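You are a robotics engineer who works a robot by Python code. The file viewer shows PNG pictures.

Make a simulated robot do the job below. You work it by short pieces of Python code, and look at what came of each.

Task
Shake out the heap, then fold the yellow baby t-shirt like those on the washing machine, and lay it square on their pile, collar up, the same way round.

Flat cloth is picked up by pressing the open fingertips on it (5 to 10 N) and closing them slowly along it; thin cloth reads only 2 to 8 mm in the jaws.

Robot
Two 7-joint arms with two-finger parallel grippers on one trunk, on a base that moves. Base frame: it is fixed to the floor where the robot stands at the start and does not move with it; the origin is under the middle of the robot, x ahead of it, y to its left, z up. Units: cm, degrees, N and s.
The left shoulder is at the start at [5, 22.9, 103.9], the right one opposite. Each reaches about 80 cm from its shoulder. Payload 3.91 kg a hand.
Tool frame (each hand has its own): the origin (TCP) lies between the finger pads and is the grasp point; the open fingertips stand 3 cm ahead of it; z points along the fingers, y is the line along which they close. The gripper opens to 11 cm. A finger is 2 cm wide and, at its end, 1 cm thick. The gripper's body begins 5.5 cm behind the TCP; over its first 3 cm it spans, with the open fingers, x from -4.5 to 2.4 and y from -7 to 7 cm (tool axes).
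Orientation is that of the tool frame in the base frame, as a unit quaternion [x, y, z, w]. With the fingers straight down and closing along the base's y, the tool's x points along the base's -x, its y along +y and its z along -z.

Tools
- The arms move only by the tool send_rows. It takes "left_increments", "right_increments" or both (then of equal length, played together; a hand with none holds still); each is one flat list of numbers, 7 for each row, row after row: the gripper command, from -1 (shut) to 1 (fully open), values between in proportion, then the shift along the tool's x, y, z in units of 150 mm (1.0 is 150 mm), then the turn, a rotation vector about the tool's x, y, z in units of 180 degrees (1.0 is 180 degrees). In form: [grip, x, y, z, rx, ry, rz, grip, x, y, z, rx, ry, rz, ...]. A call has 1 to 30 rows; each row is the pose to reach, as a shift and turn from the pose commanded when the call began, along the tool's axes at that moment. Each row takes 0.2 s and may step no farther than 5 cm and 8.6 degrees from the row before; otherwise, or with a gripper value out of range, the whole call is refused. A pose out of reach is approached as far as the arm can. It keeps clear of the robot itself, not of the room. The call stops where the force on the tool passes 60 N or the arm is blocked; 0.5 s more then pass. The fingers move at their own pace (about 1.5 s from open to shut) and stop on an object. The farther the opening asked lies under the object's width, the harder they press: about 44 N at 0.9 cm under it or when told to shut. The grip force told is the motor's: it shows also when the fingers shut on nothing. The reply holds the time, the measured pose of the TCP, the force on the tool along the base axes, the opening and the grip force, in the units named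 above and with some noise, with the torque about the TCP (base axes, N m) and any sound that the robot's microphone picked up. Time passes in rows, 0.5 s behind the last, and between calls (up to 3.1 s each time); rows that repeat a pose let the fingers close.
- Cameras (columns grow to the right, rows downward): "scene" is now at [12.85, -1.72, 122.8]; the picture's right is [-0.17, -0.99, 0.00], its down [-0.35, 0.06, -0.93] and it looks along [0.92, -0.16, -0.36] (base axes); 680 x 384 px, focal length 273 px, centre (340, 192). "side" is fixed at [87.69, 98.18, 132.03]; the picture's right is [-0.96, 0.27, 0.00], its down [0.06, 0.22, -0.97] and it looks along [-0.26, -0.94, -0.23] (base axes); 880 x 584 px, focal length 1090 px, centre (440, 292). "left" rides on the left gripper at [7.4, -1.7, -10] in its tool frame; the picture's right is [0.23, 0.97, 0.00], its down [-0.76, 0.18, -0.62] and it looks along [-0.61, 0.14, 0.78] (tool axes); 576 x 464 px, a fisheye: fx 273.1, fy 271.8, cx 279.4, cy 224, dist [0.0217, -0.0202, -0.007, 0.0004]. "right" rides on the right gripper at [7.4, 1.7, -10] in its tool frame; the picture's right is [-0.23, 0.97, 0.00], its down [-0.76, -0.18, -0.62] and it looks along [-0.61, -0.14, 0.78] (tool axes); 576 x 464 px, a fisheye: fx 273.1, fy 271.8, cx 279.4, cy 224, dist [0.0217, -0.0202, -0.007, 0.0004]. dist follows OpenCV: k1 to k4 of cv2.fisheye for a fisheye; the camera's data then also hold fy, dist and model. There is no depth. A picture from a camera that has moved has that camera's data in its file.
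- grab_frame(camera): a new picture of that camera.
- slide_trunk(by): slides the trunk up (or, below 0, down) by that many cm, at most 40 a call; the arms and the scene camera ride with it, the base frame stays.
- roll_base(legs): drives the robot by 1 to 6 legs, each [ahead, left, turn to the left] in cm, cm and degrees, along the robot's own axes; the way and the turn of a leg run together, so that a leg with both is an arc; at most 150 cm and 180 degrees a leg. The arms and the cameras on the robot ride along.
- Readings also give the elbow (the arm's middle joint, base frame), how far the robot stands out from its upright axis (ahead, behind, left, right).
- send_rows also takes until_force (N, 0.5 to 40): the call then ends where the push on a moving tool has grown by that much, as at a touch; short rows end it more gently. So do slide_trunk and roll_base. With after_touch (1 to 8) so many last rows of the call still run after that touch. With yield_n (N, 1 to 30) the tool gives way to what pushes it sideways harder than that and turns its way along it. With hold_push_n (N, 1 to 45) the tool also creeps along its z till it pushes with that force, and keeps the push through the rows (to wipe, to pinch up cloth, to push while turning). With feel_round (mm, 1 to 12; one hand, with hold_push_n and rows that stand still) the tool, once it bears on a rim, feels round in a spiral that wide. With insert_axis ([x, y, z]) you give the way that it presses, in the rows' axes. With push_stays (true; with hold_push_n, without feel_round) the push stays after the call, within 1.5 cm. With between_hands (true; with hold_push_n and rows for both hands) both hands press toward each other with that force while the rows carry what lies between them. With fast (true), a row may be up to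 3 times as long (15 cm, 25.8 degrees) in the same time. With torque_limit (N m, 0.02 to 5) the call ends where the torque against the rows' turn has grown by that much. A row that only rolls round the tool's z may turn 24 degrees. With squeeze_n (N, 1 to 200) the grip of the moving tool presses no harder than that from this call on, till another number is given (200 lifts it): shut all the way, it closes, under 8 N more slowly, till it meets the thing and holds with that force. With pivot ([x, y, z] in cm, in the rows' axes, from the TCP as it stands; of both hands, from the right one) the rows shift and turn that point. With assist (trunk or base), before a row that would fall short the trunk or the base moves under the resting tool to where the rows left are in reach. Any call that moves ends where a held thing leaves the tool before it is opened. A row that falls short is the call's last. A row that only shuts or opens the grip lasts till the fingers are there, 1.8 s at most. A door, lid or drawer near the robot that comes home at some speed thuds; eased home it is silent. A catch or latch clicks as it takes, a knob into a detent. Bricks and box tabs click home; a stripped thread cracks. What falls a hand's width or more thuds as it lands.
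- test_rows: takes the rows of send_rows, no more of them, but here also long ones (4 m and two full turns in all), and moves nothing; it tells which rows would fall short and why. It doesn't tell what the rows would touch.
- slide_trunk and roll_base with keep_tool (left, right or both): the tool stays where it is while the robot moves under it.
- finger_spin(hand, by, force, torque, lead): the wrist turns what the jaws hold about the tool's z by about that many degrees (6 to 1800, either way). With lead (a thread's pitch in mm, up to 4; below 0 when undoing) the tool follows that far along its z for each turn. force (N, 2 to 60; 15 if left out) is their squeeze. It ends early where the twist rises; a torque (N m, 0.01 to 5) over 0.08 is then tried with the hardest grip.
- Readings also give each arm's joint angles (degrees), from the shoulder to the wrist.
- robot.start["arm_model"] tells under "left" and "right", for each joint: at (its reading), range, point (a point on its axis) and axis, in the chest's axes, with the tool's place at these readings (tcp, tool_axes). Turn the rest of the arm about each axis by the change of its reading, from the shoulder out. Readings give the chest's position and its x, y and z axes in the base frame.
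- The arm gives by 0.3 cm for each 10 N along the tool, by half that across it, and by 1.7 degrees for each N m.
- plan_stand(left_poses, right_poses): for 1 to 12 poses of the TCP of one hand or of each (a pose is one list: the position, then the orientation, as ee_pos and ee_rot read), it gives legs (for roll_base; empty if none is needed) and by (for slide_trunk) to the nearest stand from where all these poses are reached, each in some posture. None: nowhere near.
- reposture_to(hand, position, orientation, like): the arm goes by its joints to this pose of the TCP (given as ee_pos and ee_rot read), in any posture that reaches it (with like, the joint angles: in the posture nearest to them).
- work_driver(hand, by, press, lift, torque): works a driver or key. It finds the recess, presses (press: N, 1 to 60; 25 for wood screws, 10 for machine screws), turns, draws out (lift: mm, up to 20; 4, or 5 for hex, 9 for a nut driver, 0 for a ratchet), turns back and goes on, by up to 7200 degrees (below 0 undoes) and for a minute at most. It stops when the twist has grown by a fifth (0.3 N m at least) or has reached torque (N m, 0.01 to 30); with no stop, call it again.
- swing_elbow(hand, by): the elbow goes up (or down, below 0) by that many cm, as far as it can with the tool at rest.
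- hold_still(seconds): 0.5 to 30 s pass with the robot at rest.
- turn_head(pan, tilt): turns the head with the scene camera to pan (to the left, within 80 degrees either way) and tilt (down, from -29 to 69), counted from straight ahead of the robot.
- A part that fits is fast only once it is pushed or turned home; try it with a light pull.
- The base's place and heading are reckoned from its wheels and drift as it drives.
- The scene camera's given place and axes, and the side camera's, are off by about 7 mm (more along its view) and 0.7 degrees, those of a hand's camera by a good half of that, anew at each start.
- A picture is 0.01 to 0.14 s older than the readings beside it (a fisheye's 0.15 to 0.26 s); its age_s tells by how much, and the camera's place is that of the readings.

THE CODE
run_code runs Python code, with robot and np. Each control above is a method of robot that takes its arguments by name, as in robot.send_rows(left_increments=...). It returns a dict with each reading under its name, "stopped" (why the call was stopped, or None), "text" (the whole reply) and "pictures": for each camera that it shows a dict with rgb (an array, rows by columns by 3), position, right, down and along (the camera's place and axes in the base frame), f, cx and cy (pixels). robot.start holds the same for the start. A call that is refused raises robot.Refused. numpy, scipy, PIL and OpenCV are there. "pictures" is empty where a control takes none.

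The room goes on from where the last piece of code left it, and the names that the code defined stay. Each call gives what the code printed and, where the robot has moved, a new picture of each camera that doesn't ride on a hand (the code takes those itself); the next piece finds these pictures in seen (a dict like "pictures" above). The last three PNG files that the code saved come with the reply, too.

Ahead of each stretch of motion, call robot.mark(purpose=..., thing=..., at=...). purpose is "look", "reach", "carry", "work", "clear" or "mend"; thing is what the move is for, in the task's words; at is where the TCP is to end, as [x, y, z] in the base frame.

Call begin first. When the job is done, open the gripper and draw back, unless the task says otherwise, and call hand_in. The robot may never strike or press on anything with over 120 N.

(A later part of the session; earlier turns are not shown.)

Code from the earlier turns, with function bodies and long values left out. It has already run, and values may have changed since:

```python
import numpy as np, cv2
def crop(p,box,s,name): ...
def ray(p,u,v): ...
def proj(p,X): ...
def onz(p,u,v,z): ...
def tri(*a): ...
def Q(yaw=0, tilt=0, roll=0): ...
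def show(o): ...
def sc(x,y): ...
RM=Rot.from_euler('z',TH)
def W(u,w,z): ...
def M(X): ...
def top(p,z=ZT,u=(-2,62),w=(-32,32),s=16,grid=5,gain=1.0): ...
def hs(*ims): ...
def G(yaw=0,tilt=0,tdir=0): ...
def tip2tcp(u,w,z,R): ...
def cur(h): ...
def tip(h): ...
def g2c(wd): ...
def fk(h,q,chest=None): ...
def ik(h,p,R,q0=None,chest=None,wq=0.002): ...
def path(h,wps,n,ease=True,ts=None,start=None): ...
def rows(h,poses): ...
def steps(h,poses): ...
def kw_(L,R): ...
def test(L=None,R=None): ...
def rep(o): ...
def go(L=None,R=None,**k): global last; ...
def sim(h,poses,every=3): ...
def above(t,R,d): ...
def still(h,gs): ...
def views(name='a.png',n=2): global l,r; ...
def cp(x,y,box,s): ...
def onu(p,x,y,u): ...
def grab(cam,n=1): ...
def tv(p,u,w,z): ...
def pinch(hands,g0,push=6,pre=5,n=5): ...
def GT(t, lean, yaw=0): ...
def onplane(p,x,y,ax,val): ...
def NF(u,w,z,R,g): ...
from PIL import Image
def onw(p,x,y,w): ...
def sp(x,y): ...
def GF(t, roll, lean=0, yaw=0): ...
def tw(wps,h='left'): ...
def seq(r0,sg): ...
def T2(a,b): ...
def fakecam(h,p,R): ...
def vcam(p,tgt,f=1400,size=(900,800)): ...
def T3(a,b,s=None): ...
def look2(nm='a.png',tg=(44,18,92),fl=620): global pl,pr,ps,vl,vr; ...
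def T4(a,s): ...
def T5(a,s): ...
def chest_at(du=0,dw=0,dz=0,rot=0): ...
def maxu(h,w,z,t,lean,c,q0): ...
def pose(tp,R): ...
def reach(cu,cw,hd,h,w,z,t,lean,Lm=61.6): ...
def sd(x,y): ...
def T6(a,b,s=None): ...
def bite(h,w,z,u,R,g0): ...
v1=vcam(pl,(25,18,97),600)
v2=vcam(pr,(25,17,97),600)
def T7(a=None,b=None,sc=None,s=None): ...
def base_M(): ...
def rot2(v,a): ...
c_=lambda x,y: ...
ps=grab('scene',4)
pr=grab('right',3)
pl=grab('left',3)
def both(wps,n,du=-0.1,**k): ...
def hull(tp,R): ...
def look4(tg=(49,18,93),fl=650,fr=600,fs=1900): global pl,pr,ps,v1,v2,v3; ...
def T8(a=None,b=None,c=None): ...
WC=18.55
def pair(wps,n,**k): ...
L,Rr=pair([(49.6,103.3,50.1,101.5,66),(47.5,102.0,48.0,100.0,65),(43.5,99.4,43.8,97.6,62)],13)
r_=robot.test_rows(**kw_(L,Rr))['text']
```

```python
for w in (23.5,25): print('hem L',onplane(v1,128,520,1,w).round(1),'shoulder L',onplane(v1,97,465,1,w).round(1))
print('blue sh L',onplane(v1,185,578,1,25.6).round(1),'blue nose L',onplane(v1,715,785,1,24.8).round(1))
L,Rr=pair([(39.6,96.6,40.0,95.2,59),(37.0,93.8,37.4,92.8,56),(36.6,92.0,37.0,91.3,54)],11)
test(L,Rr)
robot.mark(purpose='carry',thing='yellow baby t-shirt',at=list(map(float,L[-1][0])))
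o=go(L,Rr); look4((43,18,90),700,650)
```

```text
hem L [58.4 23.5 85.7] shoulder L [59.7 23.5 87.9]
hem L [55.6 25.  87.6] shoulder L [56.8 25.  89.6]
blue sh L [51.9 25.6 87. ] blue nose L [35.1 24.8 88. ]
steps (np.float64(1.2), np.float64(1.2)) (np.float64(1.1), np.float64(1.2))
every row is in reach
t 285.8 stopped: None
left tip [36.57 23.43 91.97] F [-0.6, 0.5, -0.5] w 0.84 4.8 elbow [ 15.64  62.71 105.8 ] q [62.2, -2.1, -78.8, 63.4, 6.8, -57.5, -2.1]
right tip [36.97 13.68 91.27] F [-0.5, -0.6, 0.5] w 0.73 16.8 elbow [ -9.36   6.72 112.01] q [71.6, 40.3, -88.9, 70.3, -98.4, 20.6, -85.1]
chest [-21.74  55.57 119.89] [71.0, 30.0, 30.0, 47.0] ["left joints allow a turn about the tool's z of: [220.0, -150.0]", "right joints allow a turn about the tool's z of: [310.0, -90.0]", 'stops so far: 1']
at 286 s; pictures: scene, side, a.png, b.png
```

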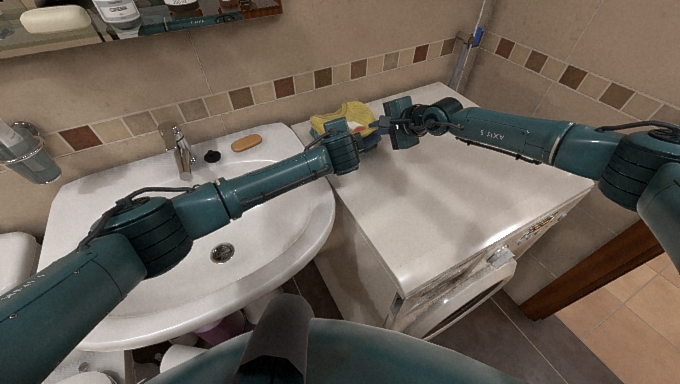

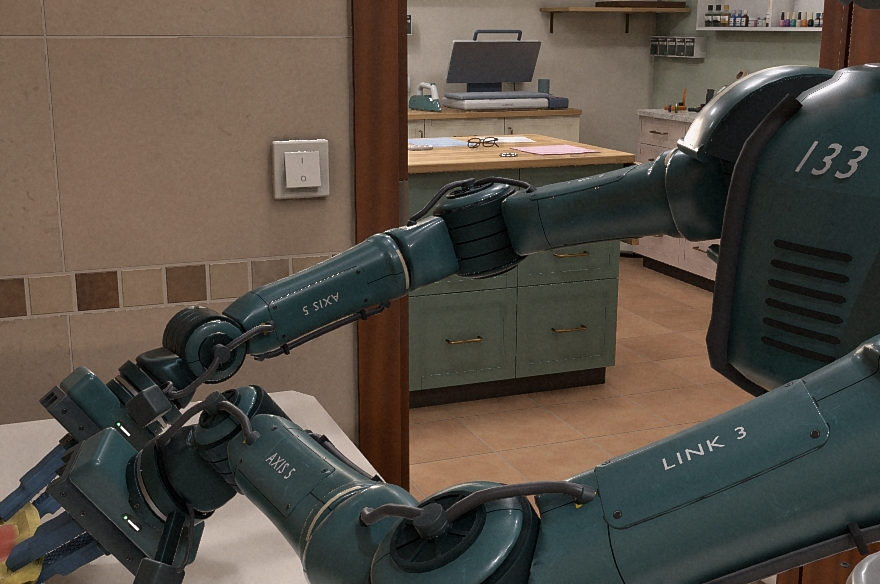

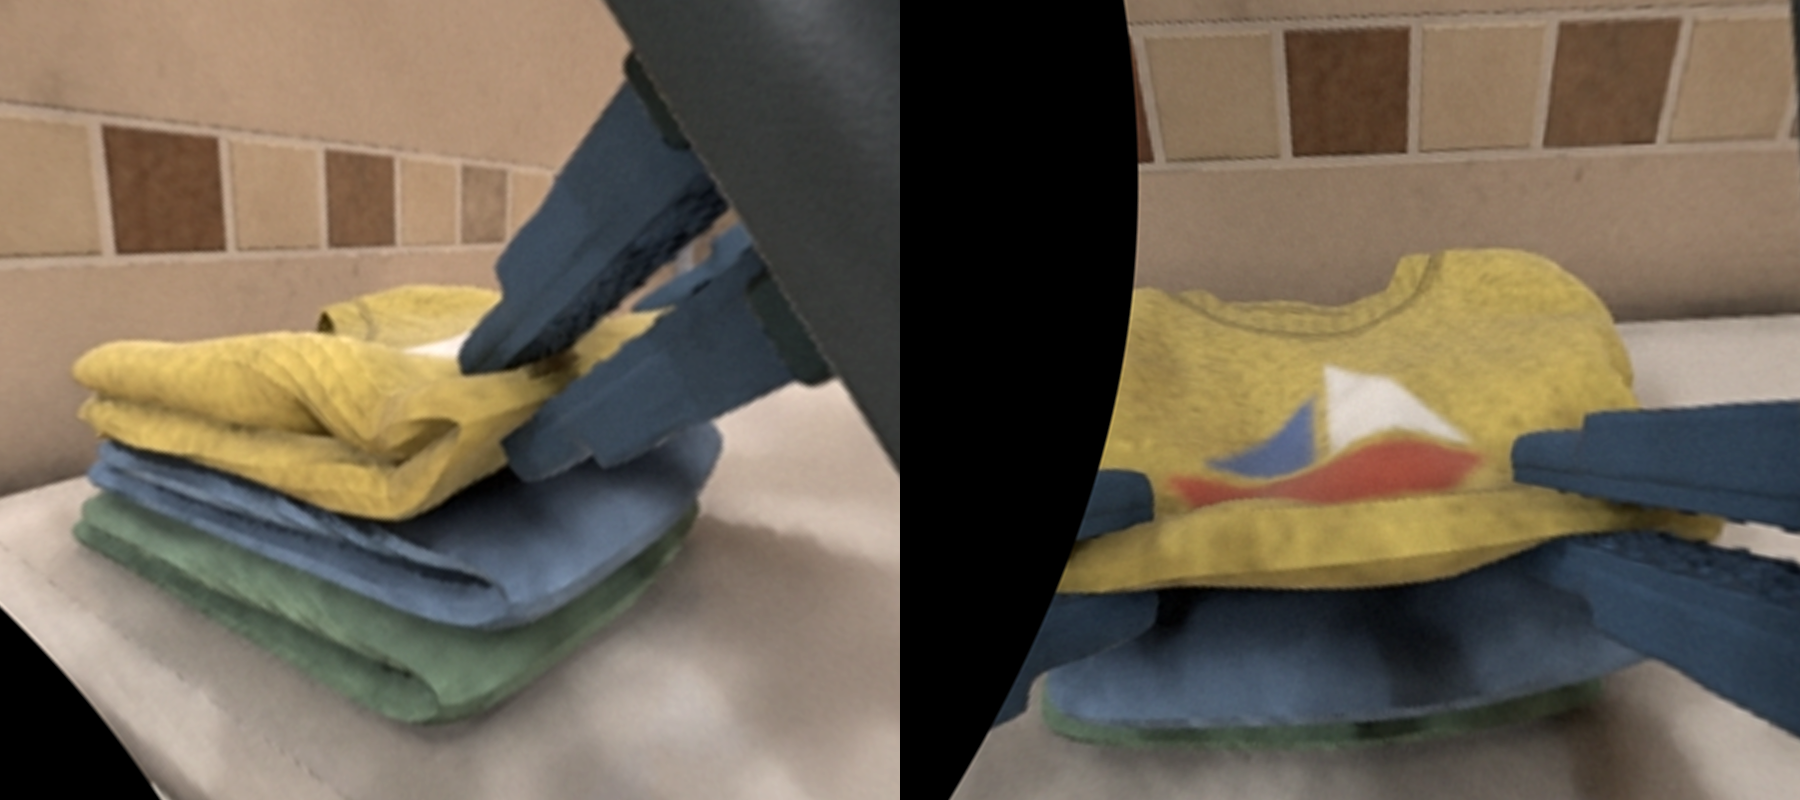

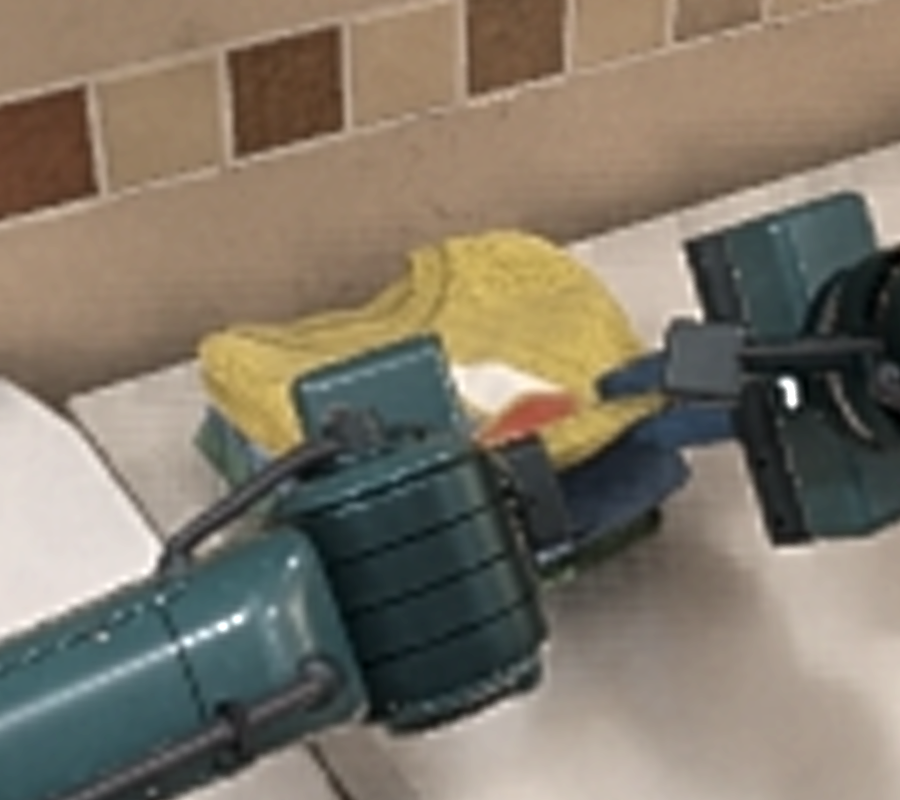

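```python
print('neck R',T8((325,312),(1402,256),(412,255)))
print('sh R top',T8((420,286),(1490,249),(500,231)))
print('sh L',T8((80,360),None,(202,348)))
print('neck L',T8(None,(1205,291),(275,328)))
print('sail top',T8(None,(1327,366),(450,362)))
print('hull R',T8(None,(1481,458),(577,397)))
print('right side',T8(None,(1622,345),(625,305)))
for w in (24.5,25.5): print('nose L',onplane(v1,398,518,1,w).round(1),'hem L',onplane(v1,80,410,1,w).round(1),'blue sh L',onplane(v1,88,475,1,w).round(1),'blue nose',onplane(v1,512,610,1,w).round(1))
hs(top(pr,90.5,(30,60),(3,33),24),top(ps,90.5,(30,60),(3,33),24,gain=1.2)).save('c.png')
```

```text
neck R (array([51.4, 15.4, 91.7]), [0.57, 0.44, 0.4])
sh R top (array([48.9, 12.4, 92.9]), [0.28, 0.57, 0.49])
sh L (array([49.2, 26.6, 91.9]), [0.48, 0.48])
neck L (array([49.1, 22.9, 91.3]), [0.34, 0.34])
sail top (array([42. , 18.6, 92.2]), [0.36, 0.36])
hull R (array([37.6, 15.5, 92.2]), [0.21, 0.21])
right side (array([42.1, 10.3, 92.3]), [0.26, 0.26])
nose L [39.4 24.5 88.9] hem L [55.9 24.5 88.9] blue sh L [55.9 24.5 86.2] blue nose [36.1 24.5 87.7]
nose L [38.4 25.5 89.5] hem L [53.5 25.5 89.5] blue sh L [53.5 25.5 87.1] blue nose [35.4 25.5 88.4]
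at 286 s; pictures: c.png
```

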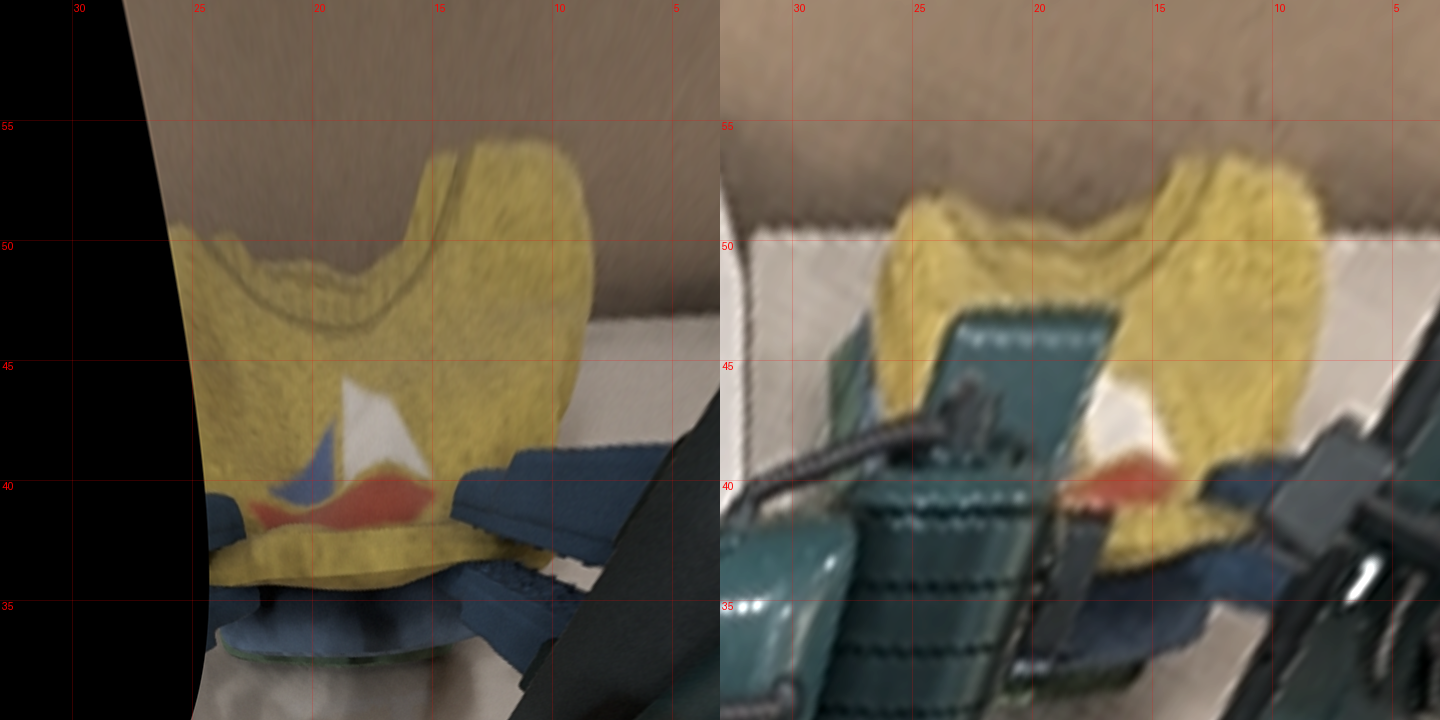

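```python
def release(h,u,w,z,ln):
    R=GT(52,ln); yv=RM.inv().apply(R.apply([0,1,0.])); lo=np.array([u,w,z])-0.4*yv
    return path(h,[((u,w,z),R,0),NF(*lo,R,2.7),NF(*(lo+[-2.8,0,0.3]),R,3.0),NF(*(lo+[-5.5,0,4.0]),GT(48,ln),3.0)],16,ease=False,ts=[2/16,8/16,12/16,1])
L=release('left',36.5,23.45,91.4,-26.5); Rr=release('right',36.9,13.68,90.8,9.5)
test(L,Rr)
robot.mark(purpose='clear',thing='yellow baby t-shirt',at=list(map(float,L[-1][0])))
o=go(L,Rr); look4((43,18,90),850,800)
hs(top(pr,90.5,(30,60),(3,33),24),top(ps,90.5,(30,60),(3,33),24,gain=1.2)).save('c.png')
```

```text
steps (np.float64(1.4), np.float64(1.0)) (np.float64(1.4), np.float64(1.0))
every row is in reach
t 289.7 stopped: None
left tip [31.77 23.55 96.23] F [-0.2, 0.3, -0.5] w 2.96 0.0 elbow [ 16.62  63.42 106.89] q [64.4, -0.3, -75.8, 76.3, 15.0, -69.3, -3.9]
right tip [32.18 13.66 95.66] F [-0.5, -0.6, 0.3] w 3.04 0.0 elbow [-12.92   4.17 115.18] q [77.7, 49.3, -89.0, 84.7, -101.1, 32.5, -76.5]
chest [-21.73  55.57 119.87] [67.0, 30.0, 30.0, 51.0] ["left joints allow a turn about the tool's z of: [220.0, -140.0]", "right joints allow a turn about the tool's z of: [260.0, -100.0]", 'stops so far: 1']
at 290 s; pictures: scene, side, a.png, b.png, c.png
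```

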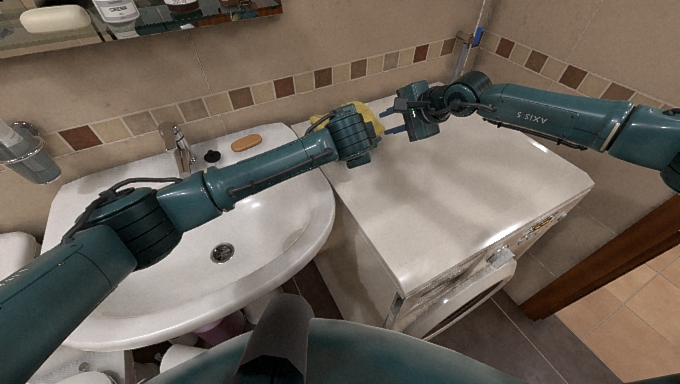

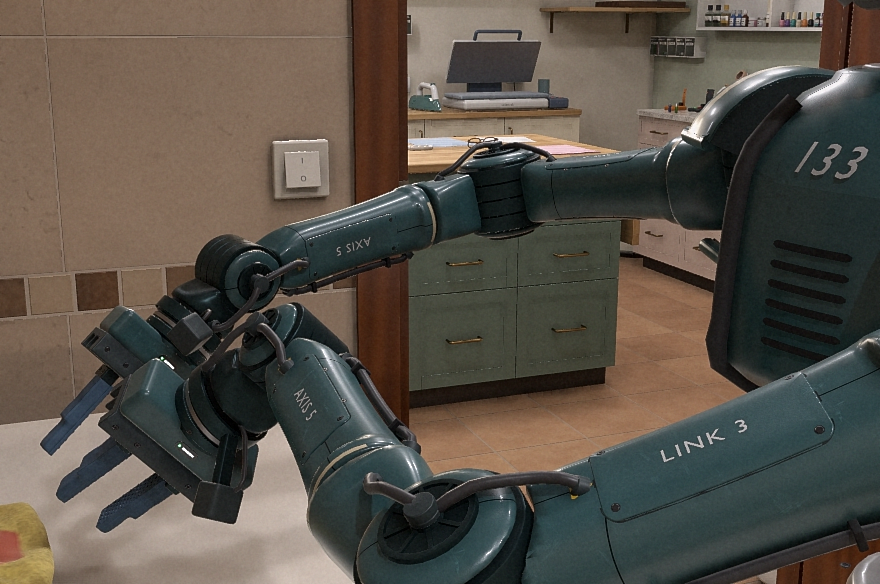

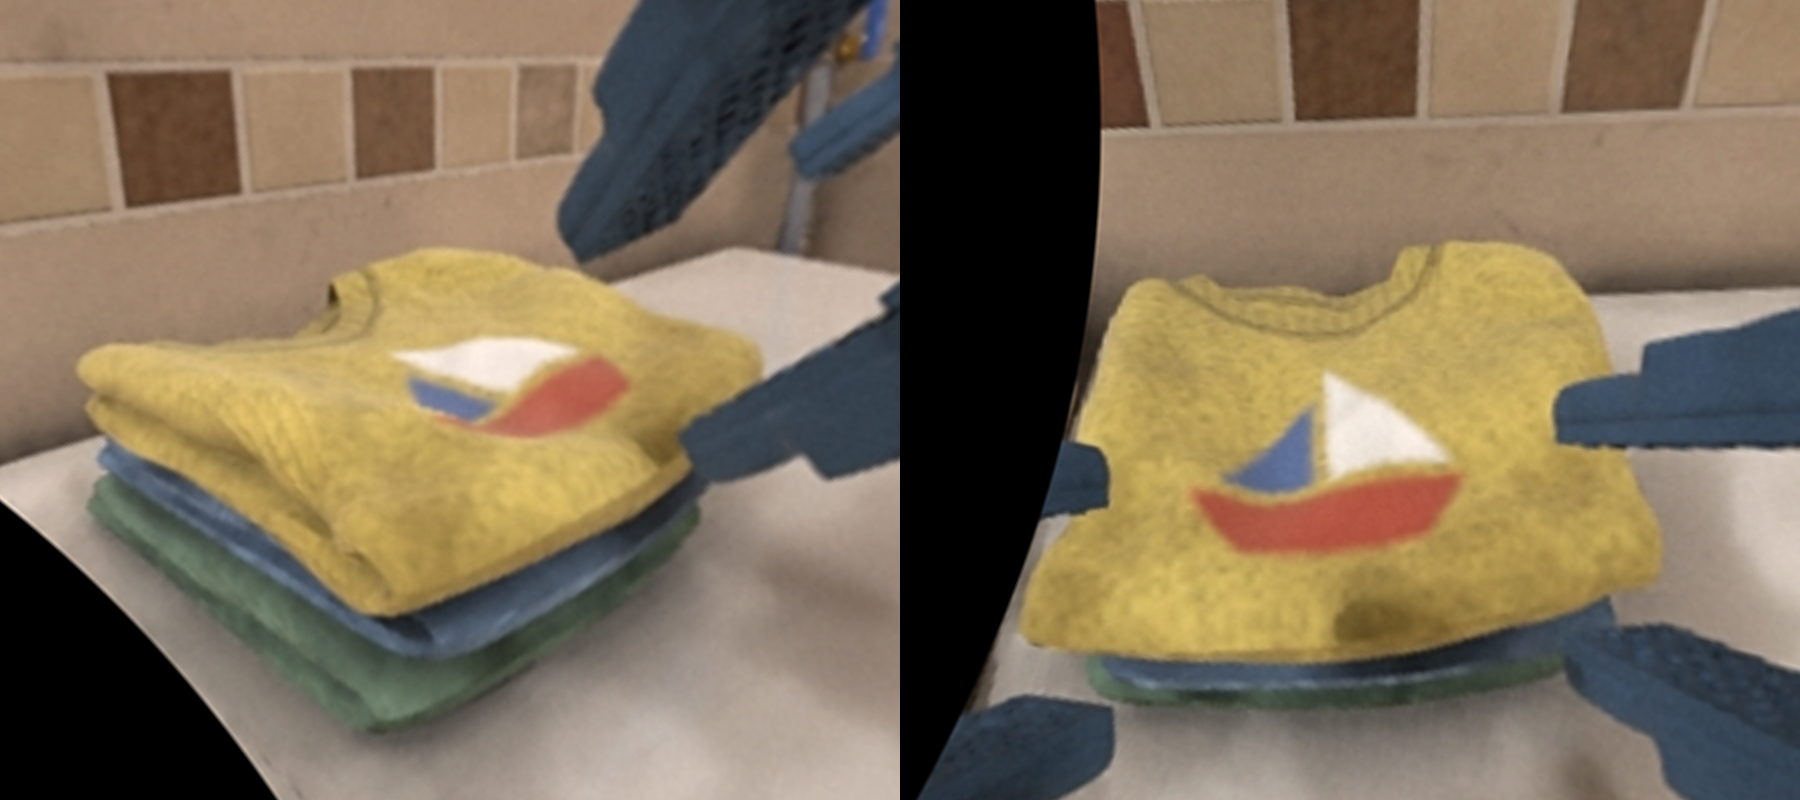

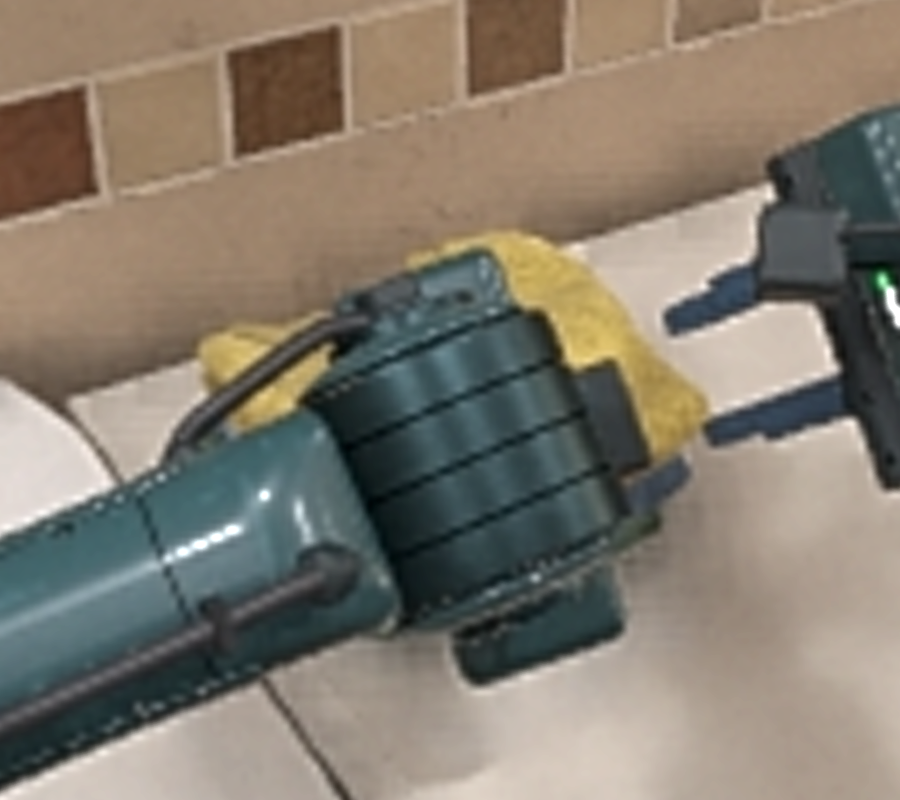

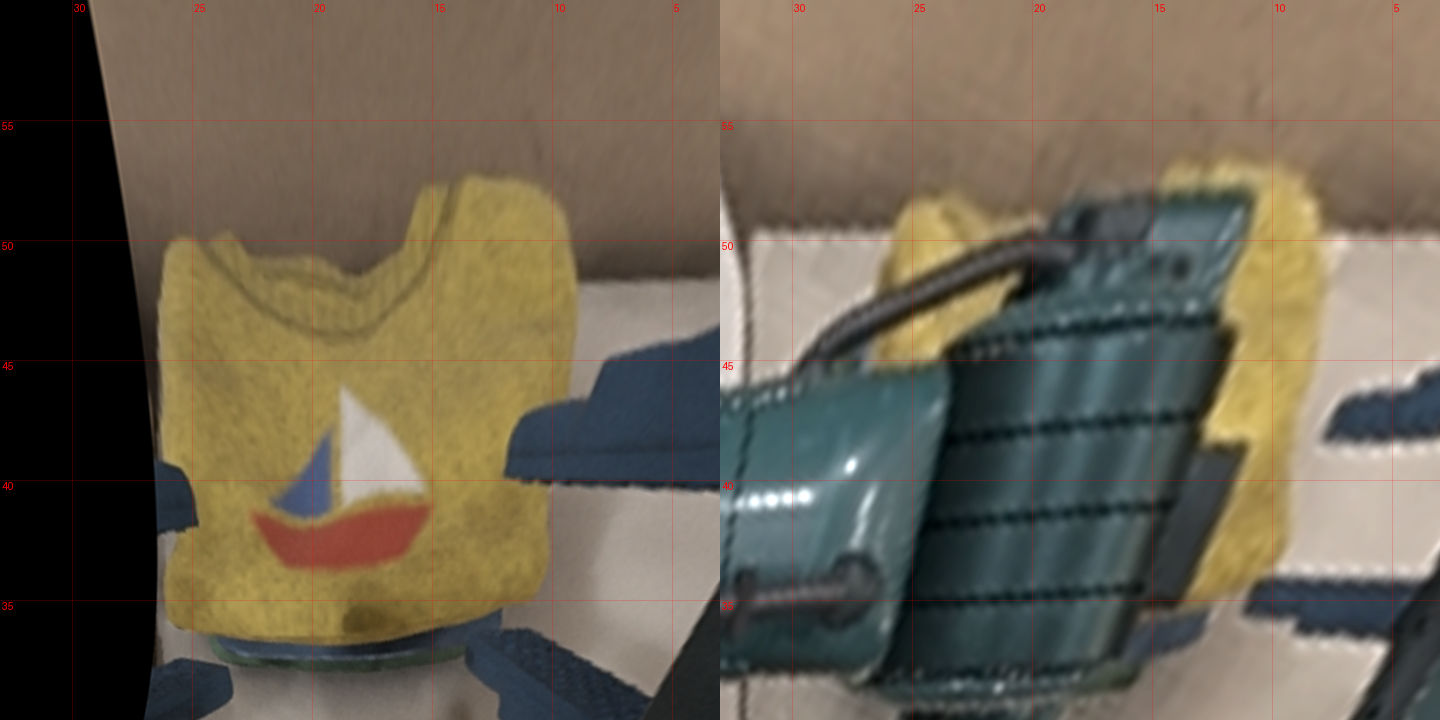

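```python
for nm,a,b in [('nose L',(372,612),(1025,637)),('nose R',(762,365),(1660,565)),('neck R',(333,280),(1403,249)),('collar seam R',(365,268),(1442,244)),('sh R top',(440,250),(1500,243)),('sh L',(85,358),(1135,283)),('sail top',(390,355),(1327,372)),('hull R',(600,356),(1463,474)),('hull L',(432,417),(1189,490)),('hull bot R',(630,385),(1430,533)),('blue nose L',(430,645),(1103,668)),('green nose L',(375,725),(1092,680)),('green nose R',(698,512),(1570,660))]:
    print(nm,T8(a,b))
va=vcam(pr,(45,14,91),1500,(1100,900)); vb=vcam(pl,(45,16,91),1700,(900,900))
hs(Image.fromarray(vb['rgb']),Image.fromarray(va['rgb'])).save('a.png')
```

```text
nose L (array([35.7, 26.7, 89.3]), [0.69, 0.69])
nose R (array([35.6, 10.8, 91. ]), [0.4, 0.4])
neck R (array([51.5, 15.8, 91.5]), [0.67, 0.67])
collar seam R (array([51.4, 14.3, 91.8]), [0.66, 0.66])
sh R top (array([48.9, 12.5, 92.8]), [0.43, 0.43])
sh L (array([50.5, 26.3, 90.9]), [0.78, 0.78])
sail top (array([44.3, 18.9, 90.9]), [0.64, 0.64])
hull R (array([38.7, 15.3, 91.5]), [0.54, 0.54])
hull L (array([38.3, 22.6, 91.7]), [0.64, 0.64])
hull bot R (array([36.7, 16.4, 91.4]), [0.55, 0.55])
blue nose L (array([35.8, 25.1, 87.6]), [0.61, 0.61])
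green nose L (array([36.8, 26. , 85.2]), [0.53, 0.53])
green nose R (array([36.6, 11.8, 85.6]), [0.45, 0.45])
at 290 s; pictures: a.png
```

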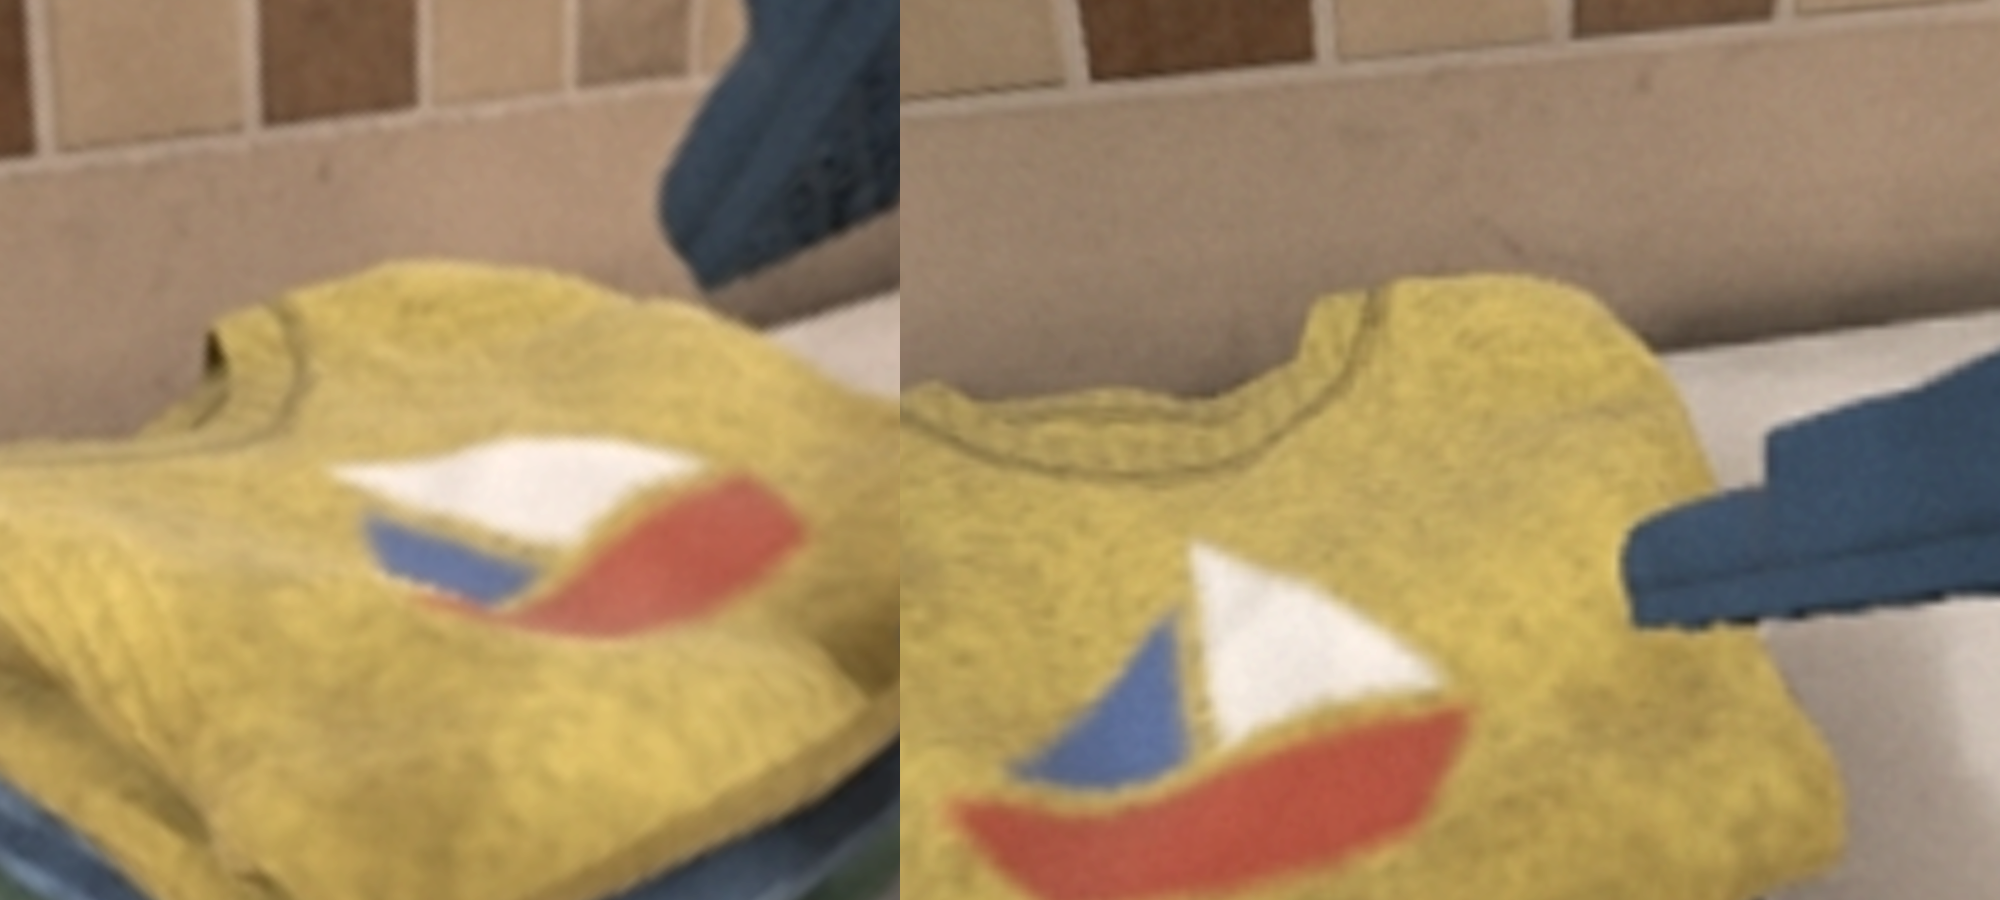

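```python
RPt=GT(46,-14)
L=path('left',[((27,29,99.5),GT(48,-27),4.5),((23,33,100.5),GT(50,-28),6)],14)
Rr=path('right',[((39,12.8,97.5),GT(47,-2),1.0),((47.3,12.3,95),RPt,0)],14)
test(L,Rr); sim('right',Rr,7); sim('left',L,14)
P=path('right',[((47.3,12.3,88.8),RPt,0)],10,ease=False,start=Rr[-1]); sim('right',P,5)
print(robot.test_rows(**kw_([L[-1]]*2,[Rr[-1],P[-1]]))['text'])
H=hull((47.3,12.3,89.5),RPt); print(H[np.argsort(H[:,2])[:4]].round(1))
```

```text
steps (np.float64(1.2), np.float64(0.5)) (np.float64(1.5), np.float64(2.3))
every row is in reach
right 6 err 0.00 [  83.   34.  -91.   69. -116.   39.  -63.] elbow [ -5.6    8.43 116.33] wrist [ 23.71  13.92 112.49]
right 13 err 0.00 [  81.   10.  -93.   32. -117.   37.  -67.] elbow [  2.33  18.6  114.95] wrist [ 31.94  17.62 109.83]
left 13 err 0.00 [ 61.  13. -76. 113.  12. -90.   2.] elbow [ 18.12  70.68 105.47] wrist [  8.12  43.33 112.99]
right 4 err 0.00 [  79.    7.  -96.   26. -113.   33.  -69.] elbow [  2.78  20.13 113.61] wrist [ 31.94  17.62 106.73]
right 9 err 0.01 [  75.    0.  -92.   12. -108.   29.  -81.] elbow [  3.62  23.78 111.63] wrist [ 31.93  17.62 103.63]
every row is in reach
[[36.9 16.7 89.8]
 [35.7 10.  91. ]
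 [37.9 24.9 93. ]
 [33.1 18.  93.5]]
at 290 s; pictures: scene, side
```

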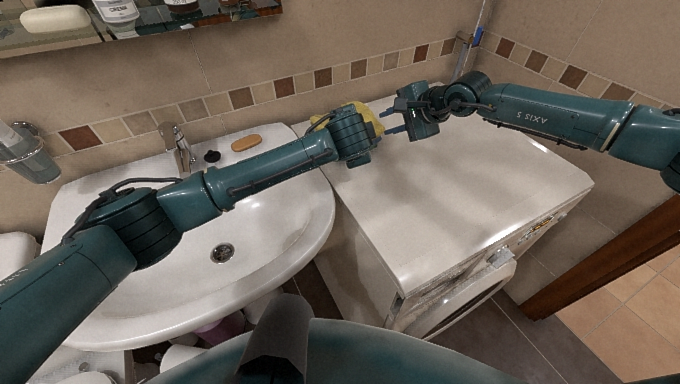

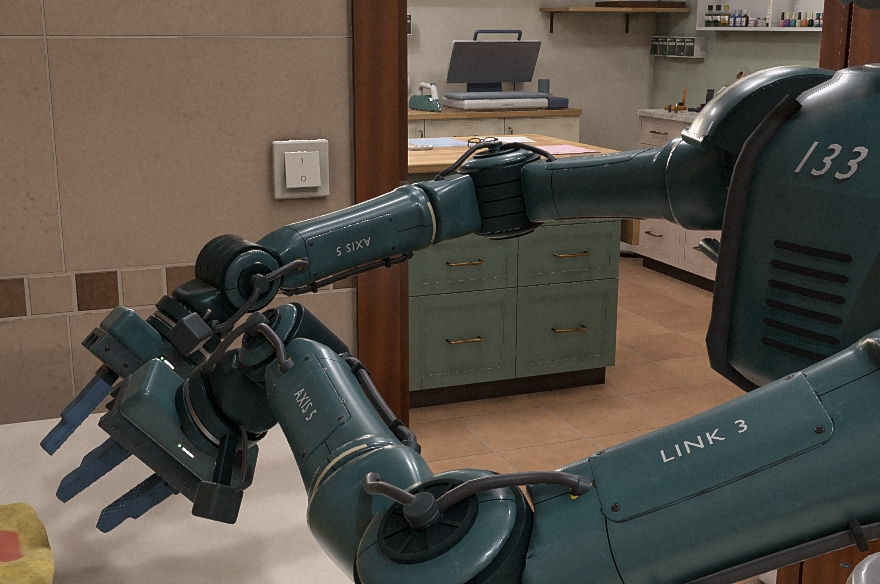

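```python
robot.mark(purpose='work',thing='yellow baby t-shirt',at=list(map(float,P[-1][0])))
o=go(L,Rr)
P=path('right',[((47.3,12.3,88.9),RPt,0)],12,ease=False)
o=go(None,P,until_force=6)
look4((44,17,90),1100,900)
t_=tip('right')
U=path('right',[((t_[0],t_[1],t_[2]+3.0),RPt,0),((44.5,12,97),GT(46,-8),0)],8)
o=go(None,U)
im1=Image.open('a.png').copy(); im1.save('c.png')
look4((44,17,90),1100,900)
```

```text
t 292.9 stopped: None
left tip [ 22.92  32.91 100.6 ] F [-0.1, 0.4, -0.2] w 6.06 0.1 elbow [ 18.27  70.48 105.6 ] q [61.7, 12.9, -76.6, 113.1, 12.4, -90.8, 2.9]
right tip [47.29 12.35 95.  ] F [-0.4, 0.1, 0.3] w 0.0 29.9 elbow [  2.24  18.47 114.8 ] q [80.8, 10.0, -91.6, 32.4, -117.9, 37.8, -67.4]
chest [-21.73  55.58 119.76] [81.0, 30.0, 34.0, 32.0] ["left joints allow a turn about the tool's z of: [250.0, -130.0]", "right joints allow a turn about the tool's z of: [250.0, -110.0]", 'stops so far: 1']
t 295.8 stopped: stopped in row 12 (right hand): the force on the tool changed by as much as was asked; the commanded pose now lies on the row's line, as far along as the tool got
left tip [ 22.9   32.94 100.61] F [-0.7, 0.3, -0.2] w 6.06 0.0 elbow [ 18.27  70.48 105.6 ] q [61.7, 12.9, -76.6, 113.1, 12.4, -90.8, 2.9]
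right tip [47.44 12.22 90.43] F [-0.8, -0.3, 3.3] w 0.0 29.6 elbow [  3.08  21.6  112.29] q [76.1, 4.1, -90.7, 20.1, -115.3, 31.3, -73.9]
chest [-21.77  55.61 119.76] [81.0, 30.0, 34.0, 30.0] ["right joints allow a turn about the tool's z of: [250.0, -100.0]", 'stops so far: 1', "stopped in row 12 (right hand): the force on the tool changed by as much as was asked; the commanded pose now lies on the row's line, as far along as the tool got"]
t 299.6 stopped: None
left tip [ 22.94  32.91 100.6 ] F [-0.2, 0.6, -0.2] w 6.06 0.0 elbow [ 18.26  70.48 105.7 ] q [61.7, 12.9, -76.6, 113.1, 12.4, -90.8, 2.8]
right tip [44.44 11.97 96.9 ] F [-0.7, -0.5, 0.2] w 0.0 30.0 elbow [ -0.91  13.26 115.8 ] q [82.3, 21.3, -89.9, 48.8, -114.0, 40.6, -69.1]
chest [-21.72  55.57 119.76] [78.0, 30.0, 34.0, 38.0] ["right joints allow a turn about the tool's z of: [270.0, -100.0]", 'stops so far: 1']
at 300 s; pictures: scene, side, c.png, a.png, b.png
```

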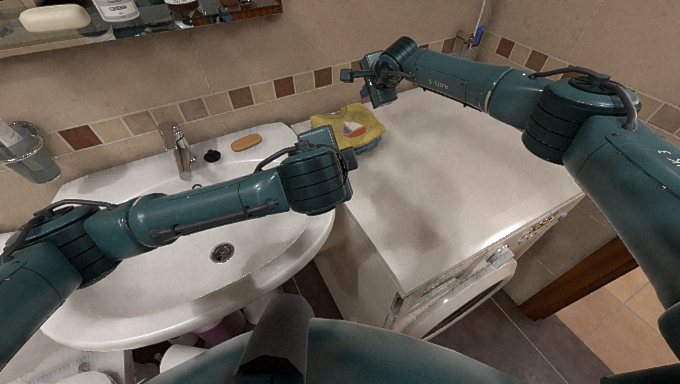

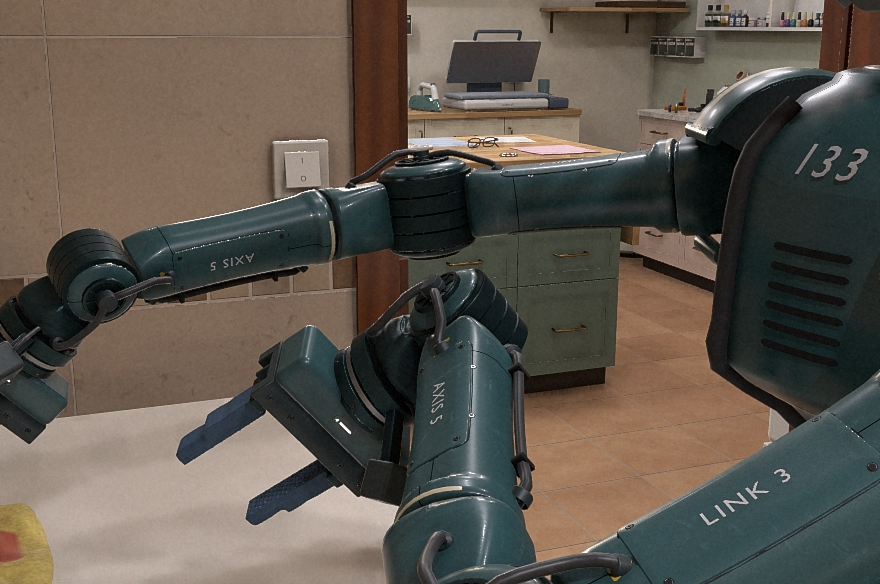

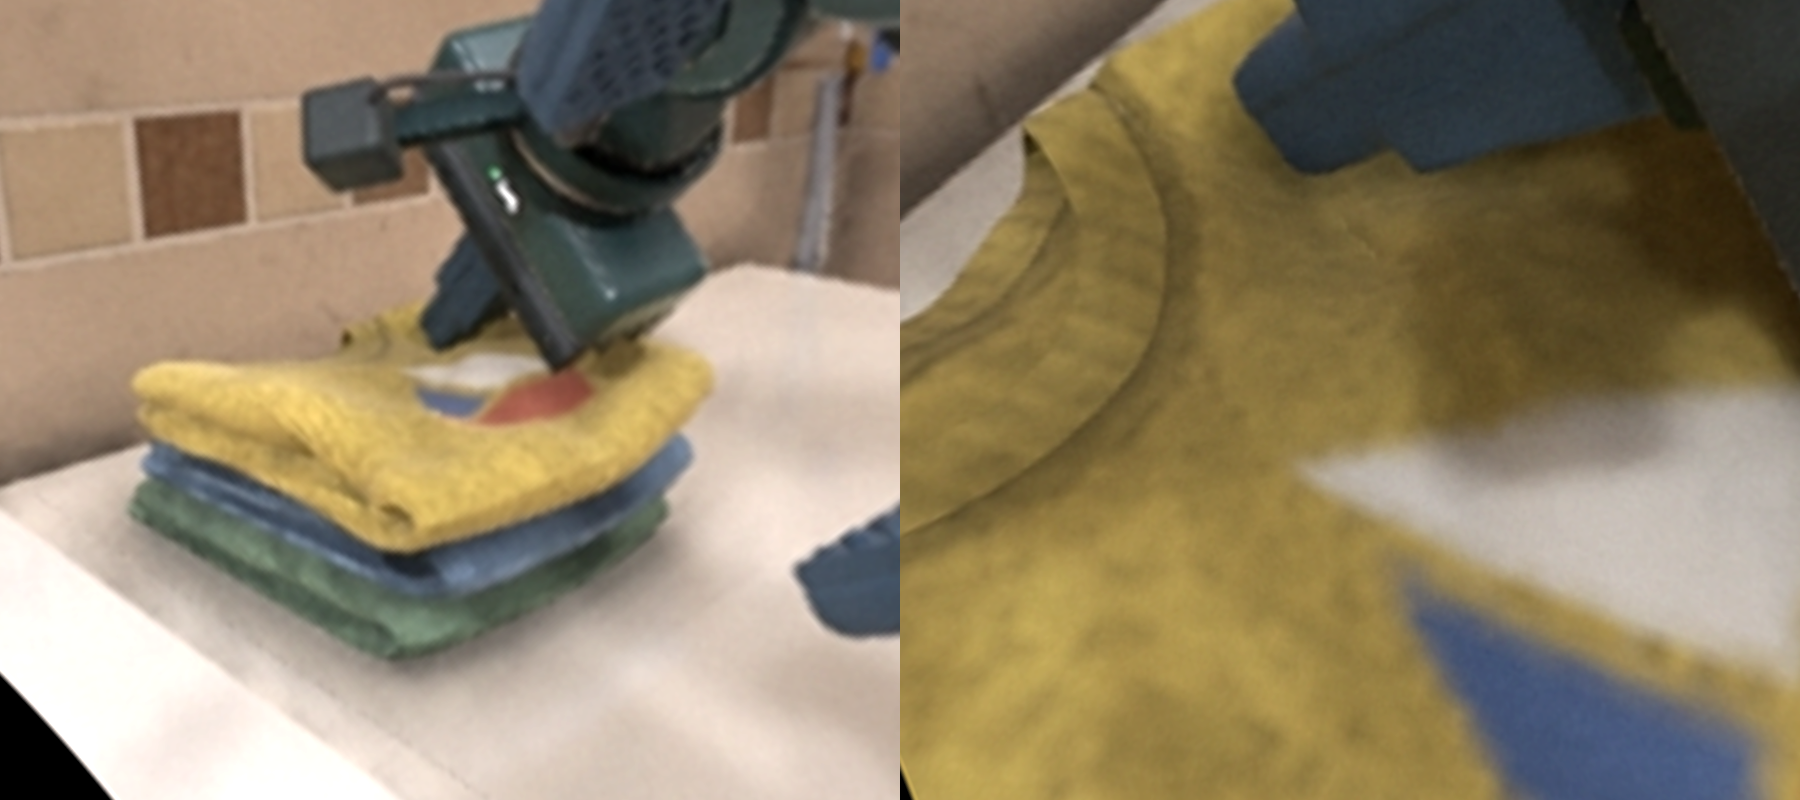

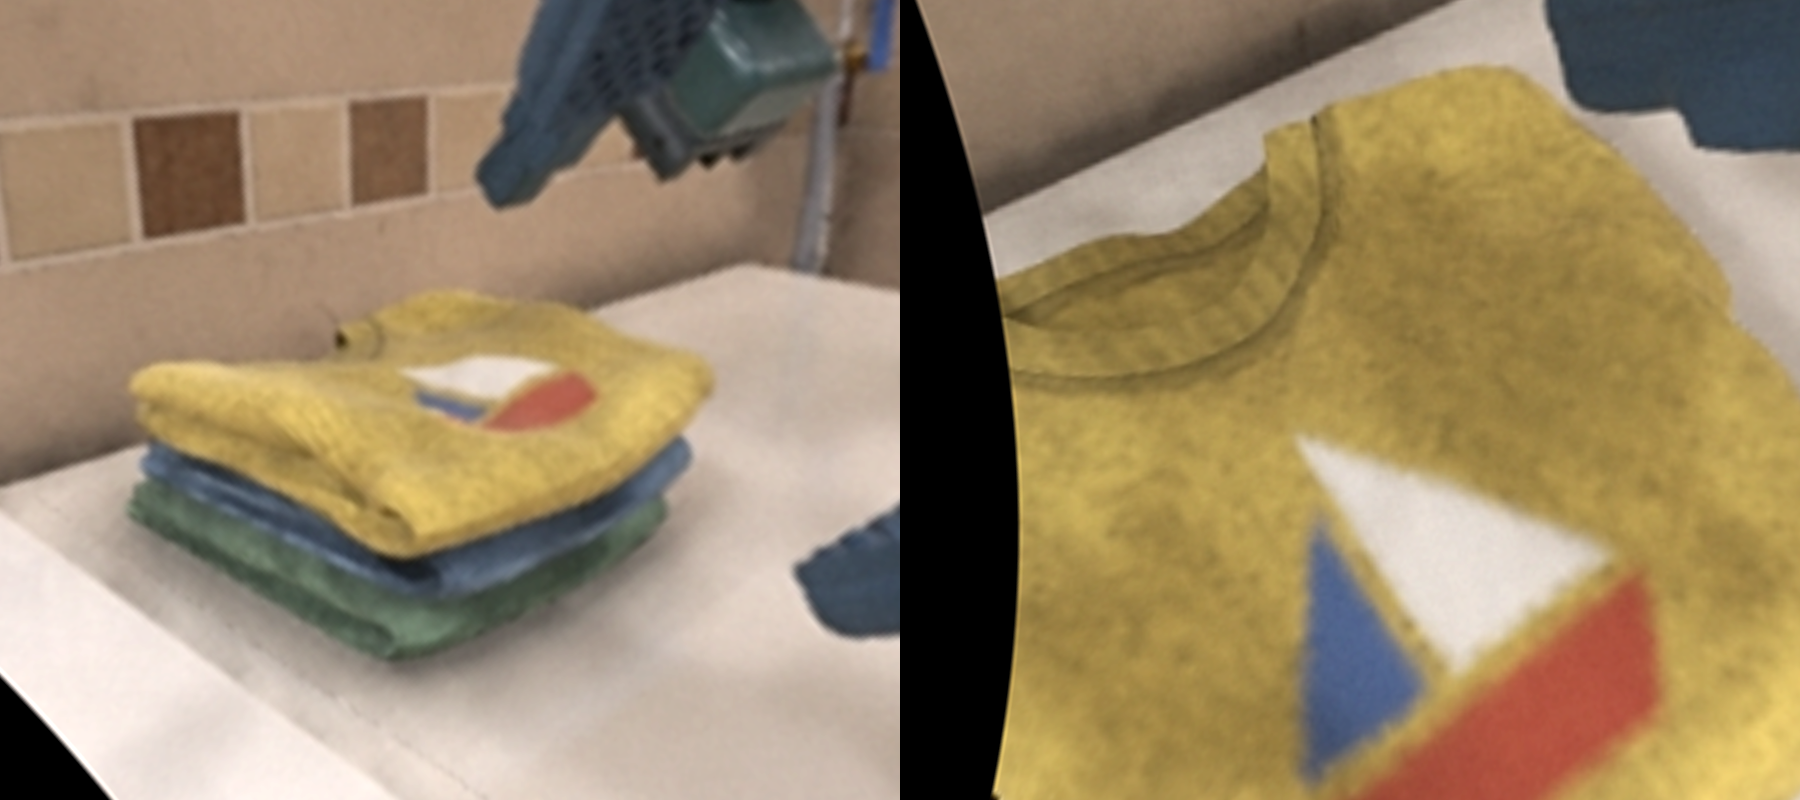

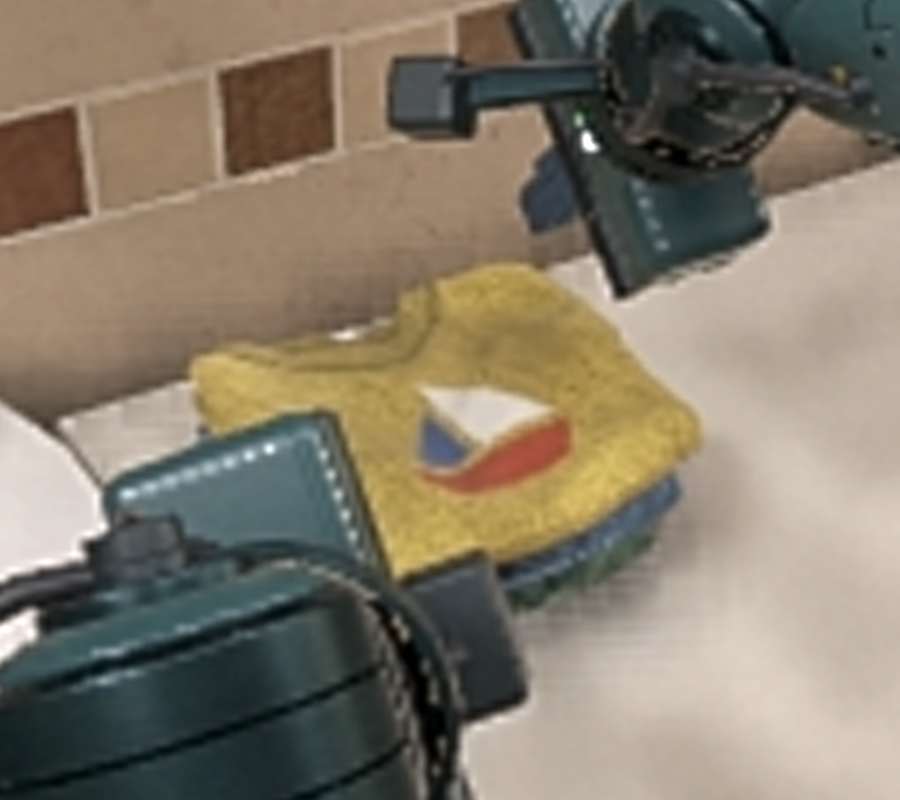

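```python
for nm,a,b,c in [('neck R',(338,325),(1266,133),(400,297)),('seam R',(378,318),(1322,108),(432,283)),('sh R',(455,292),(1490,66),(512,264)),('side R',(590,310),(1730,305),(615,335)),('sail top',(400,372),(1297,435),(420,388)),('hull R',(578,373),(1642,567),(567,415)),('nose R',(713,380),None,(700,435)),('sh L',(133,383),None,(190,370)),('blue nose R',(692,455),None,(682,492))]:
    print(nm,T8(a,b,c))
print('sh R 2 views',T8((455,292),(1490,66)), 'neck R',T8((338,325),(1266,133)),'sail',T8((400,372),(1297,435)))
Image.fromarray(pr['rgb']).resize((1152,928),Image.BICUBIC).save('a.png')
top(pr,91,(30,60),(3,33),28).save('b.png')
```

```text
neck R (array([50.8, 15.8, 91.1]), [0.94, 0.67, 0.28])
seam R (array([50.3, 14.3, 91.4]), [0.57, 0.45, 0.22])
sh R (array([48.6, 11.2, 92.4]), [0.58, 0.46, 0.15])
side R (array([41.1, 11.2, 93. ]), [0.54, 0.25, 0.31])
sail top (array([43.7, 18.9, 91.5]), [0.76, 0.52, 0.24])
hull R (array([38.4, 15.2, 92. ]), [0.58, 0.39, 0.2])
nose R (array([36.2, 10.3, 90.8]), [0.33, 0.33])
sh L (array([50.3, 26.3, 91.3]), [0.56, 0.56])
blue nose R (array([36.9, 10.4, 87.6]), [0.29, 0.29])
sh R 2 views (array([48.5, 11.4, 92.4]), [0.52, 0.52]) neck R (array([50.8, 16. , 91.2]), [0.81, 0.81]) sail (array([43.7, 19. , 91.6]), [0.64, 0.64])
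at 300 s; pictures: a.png, b.png
```

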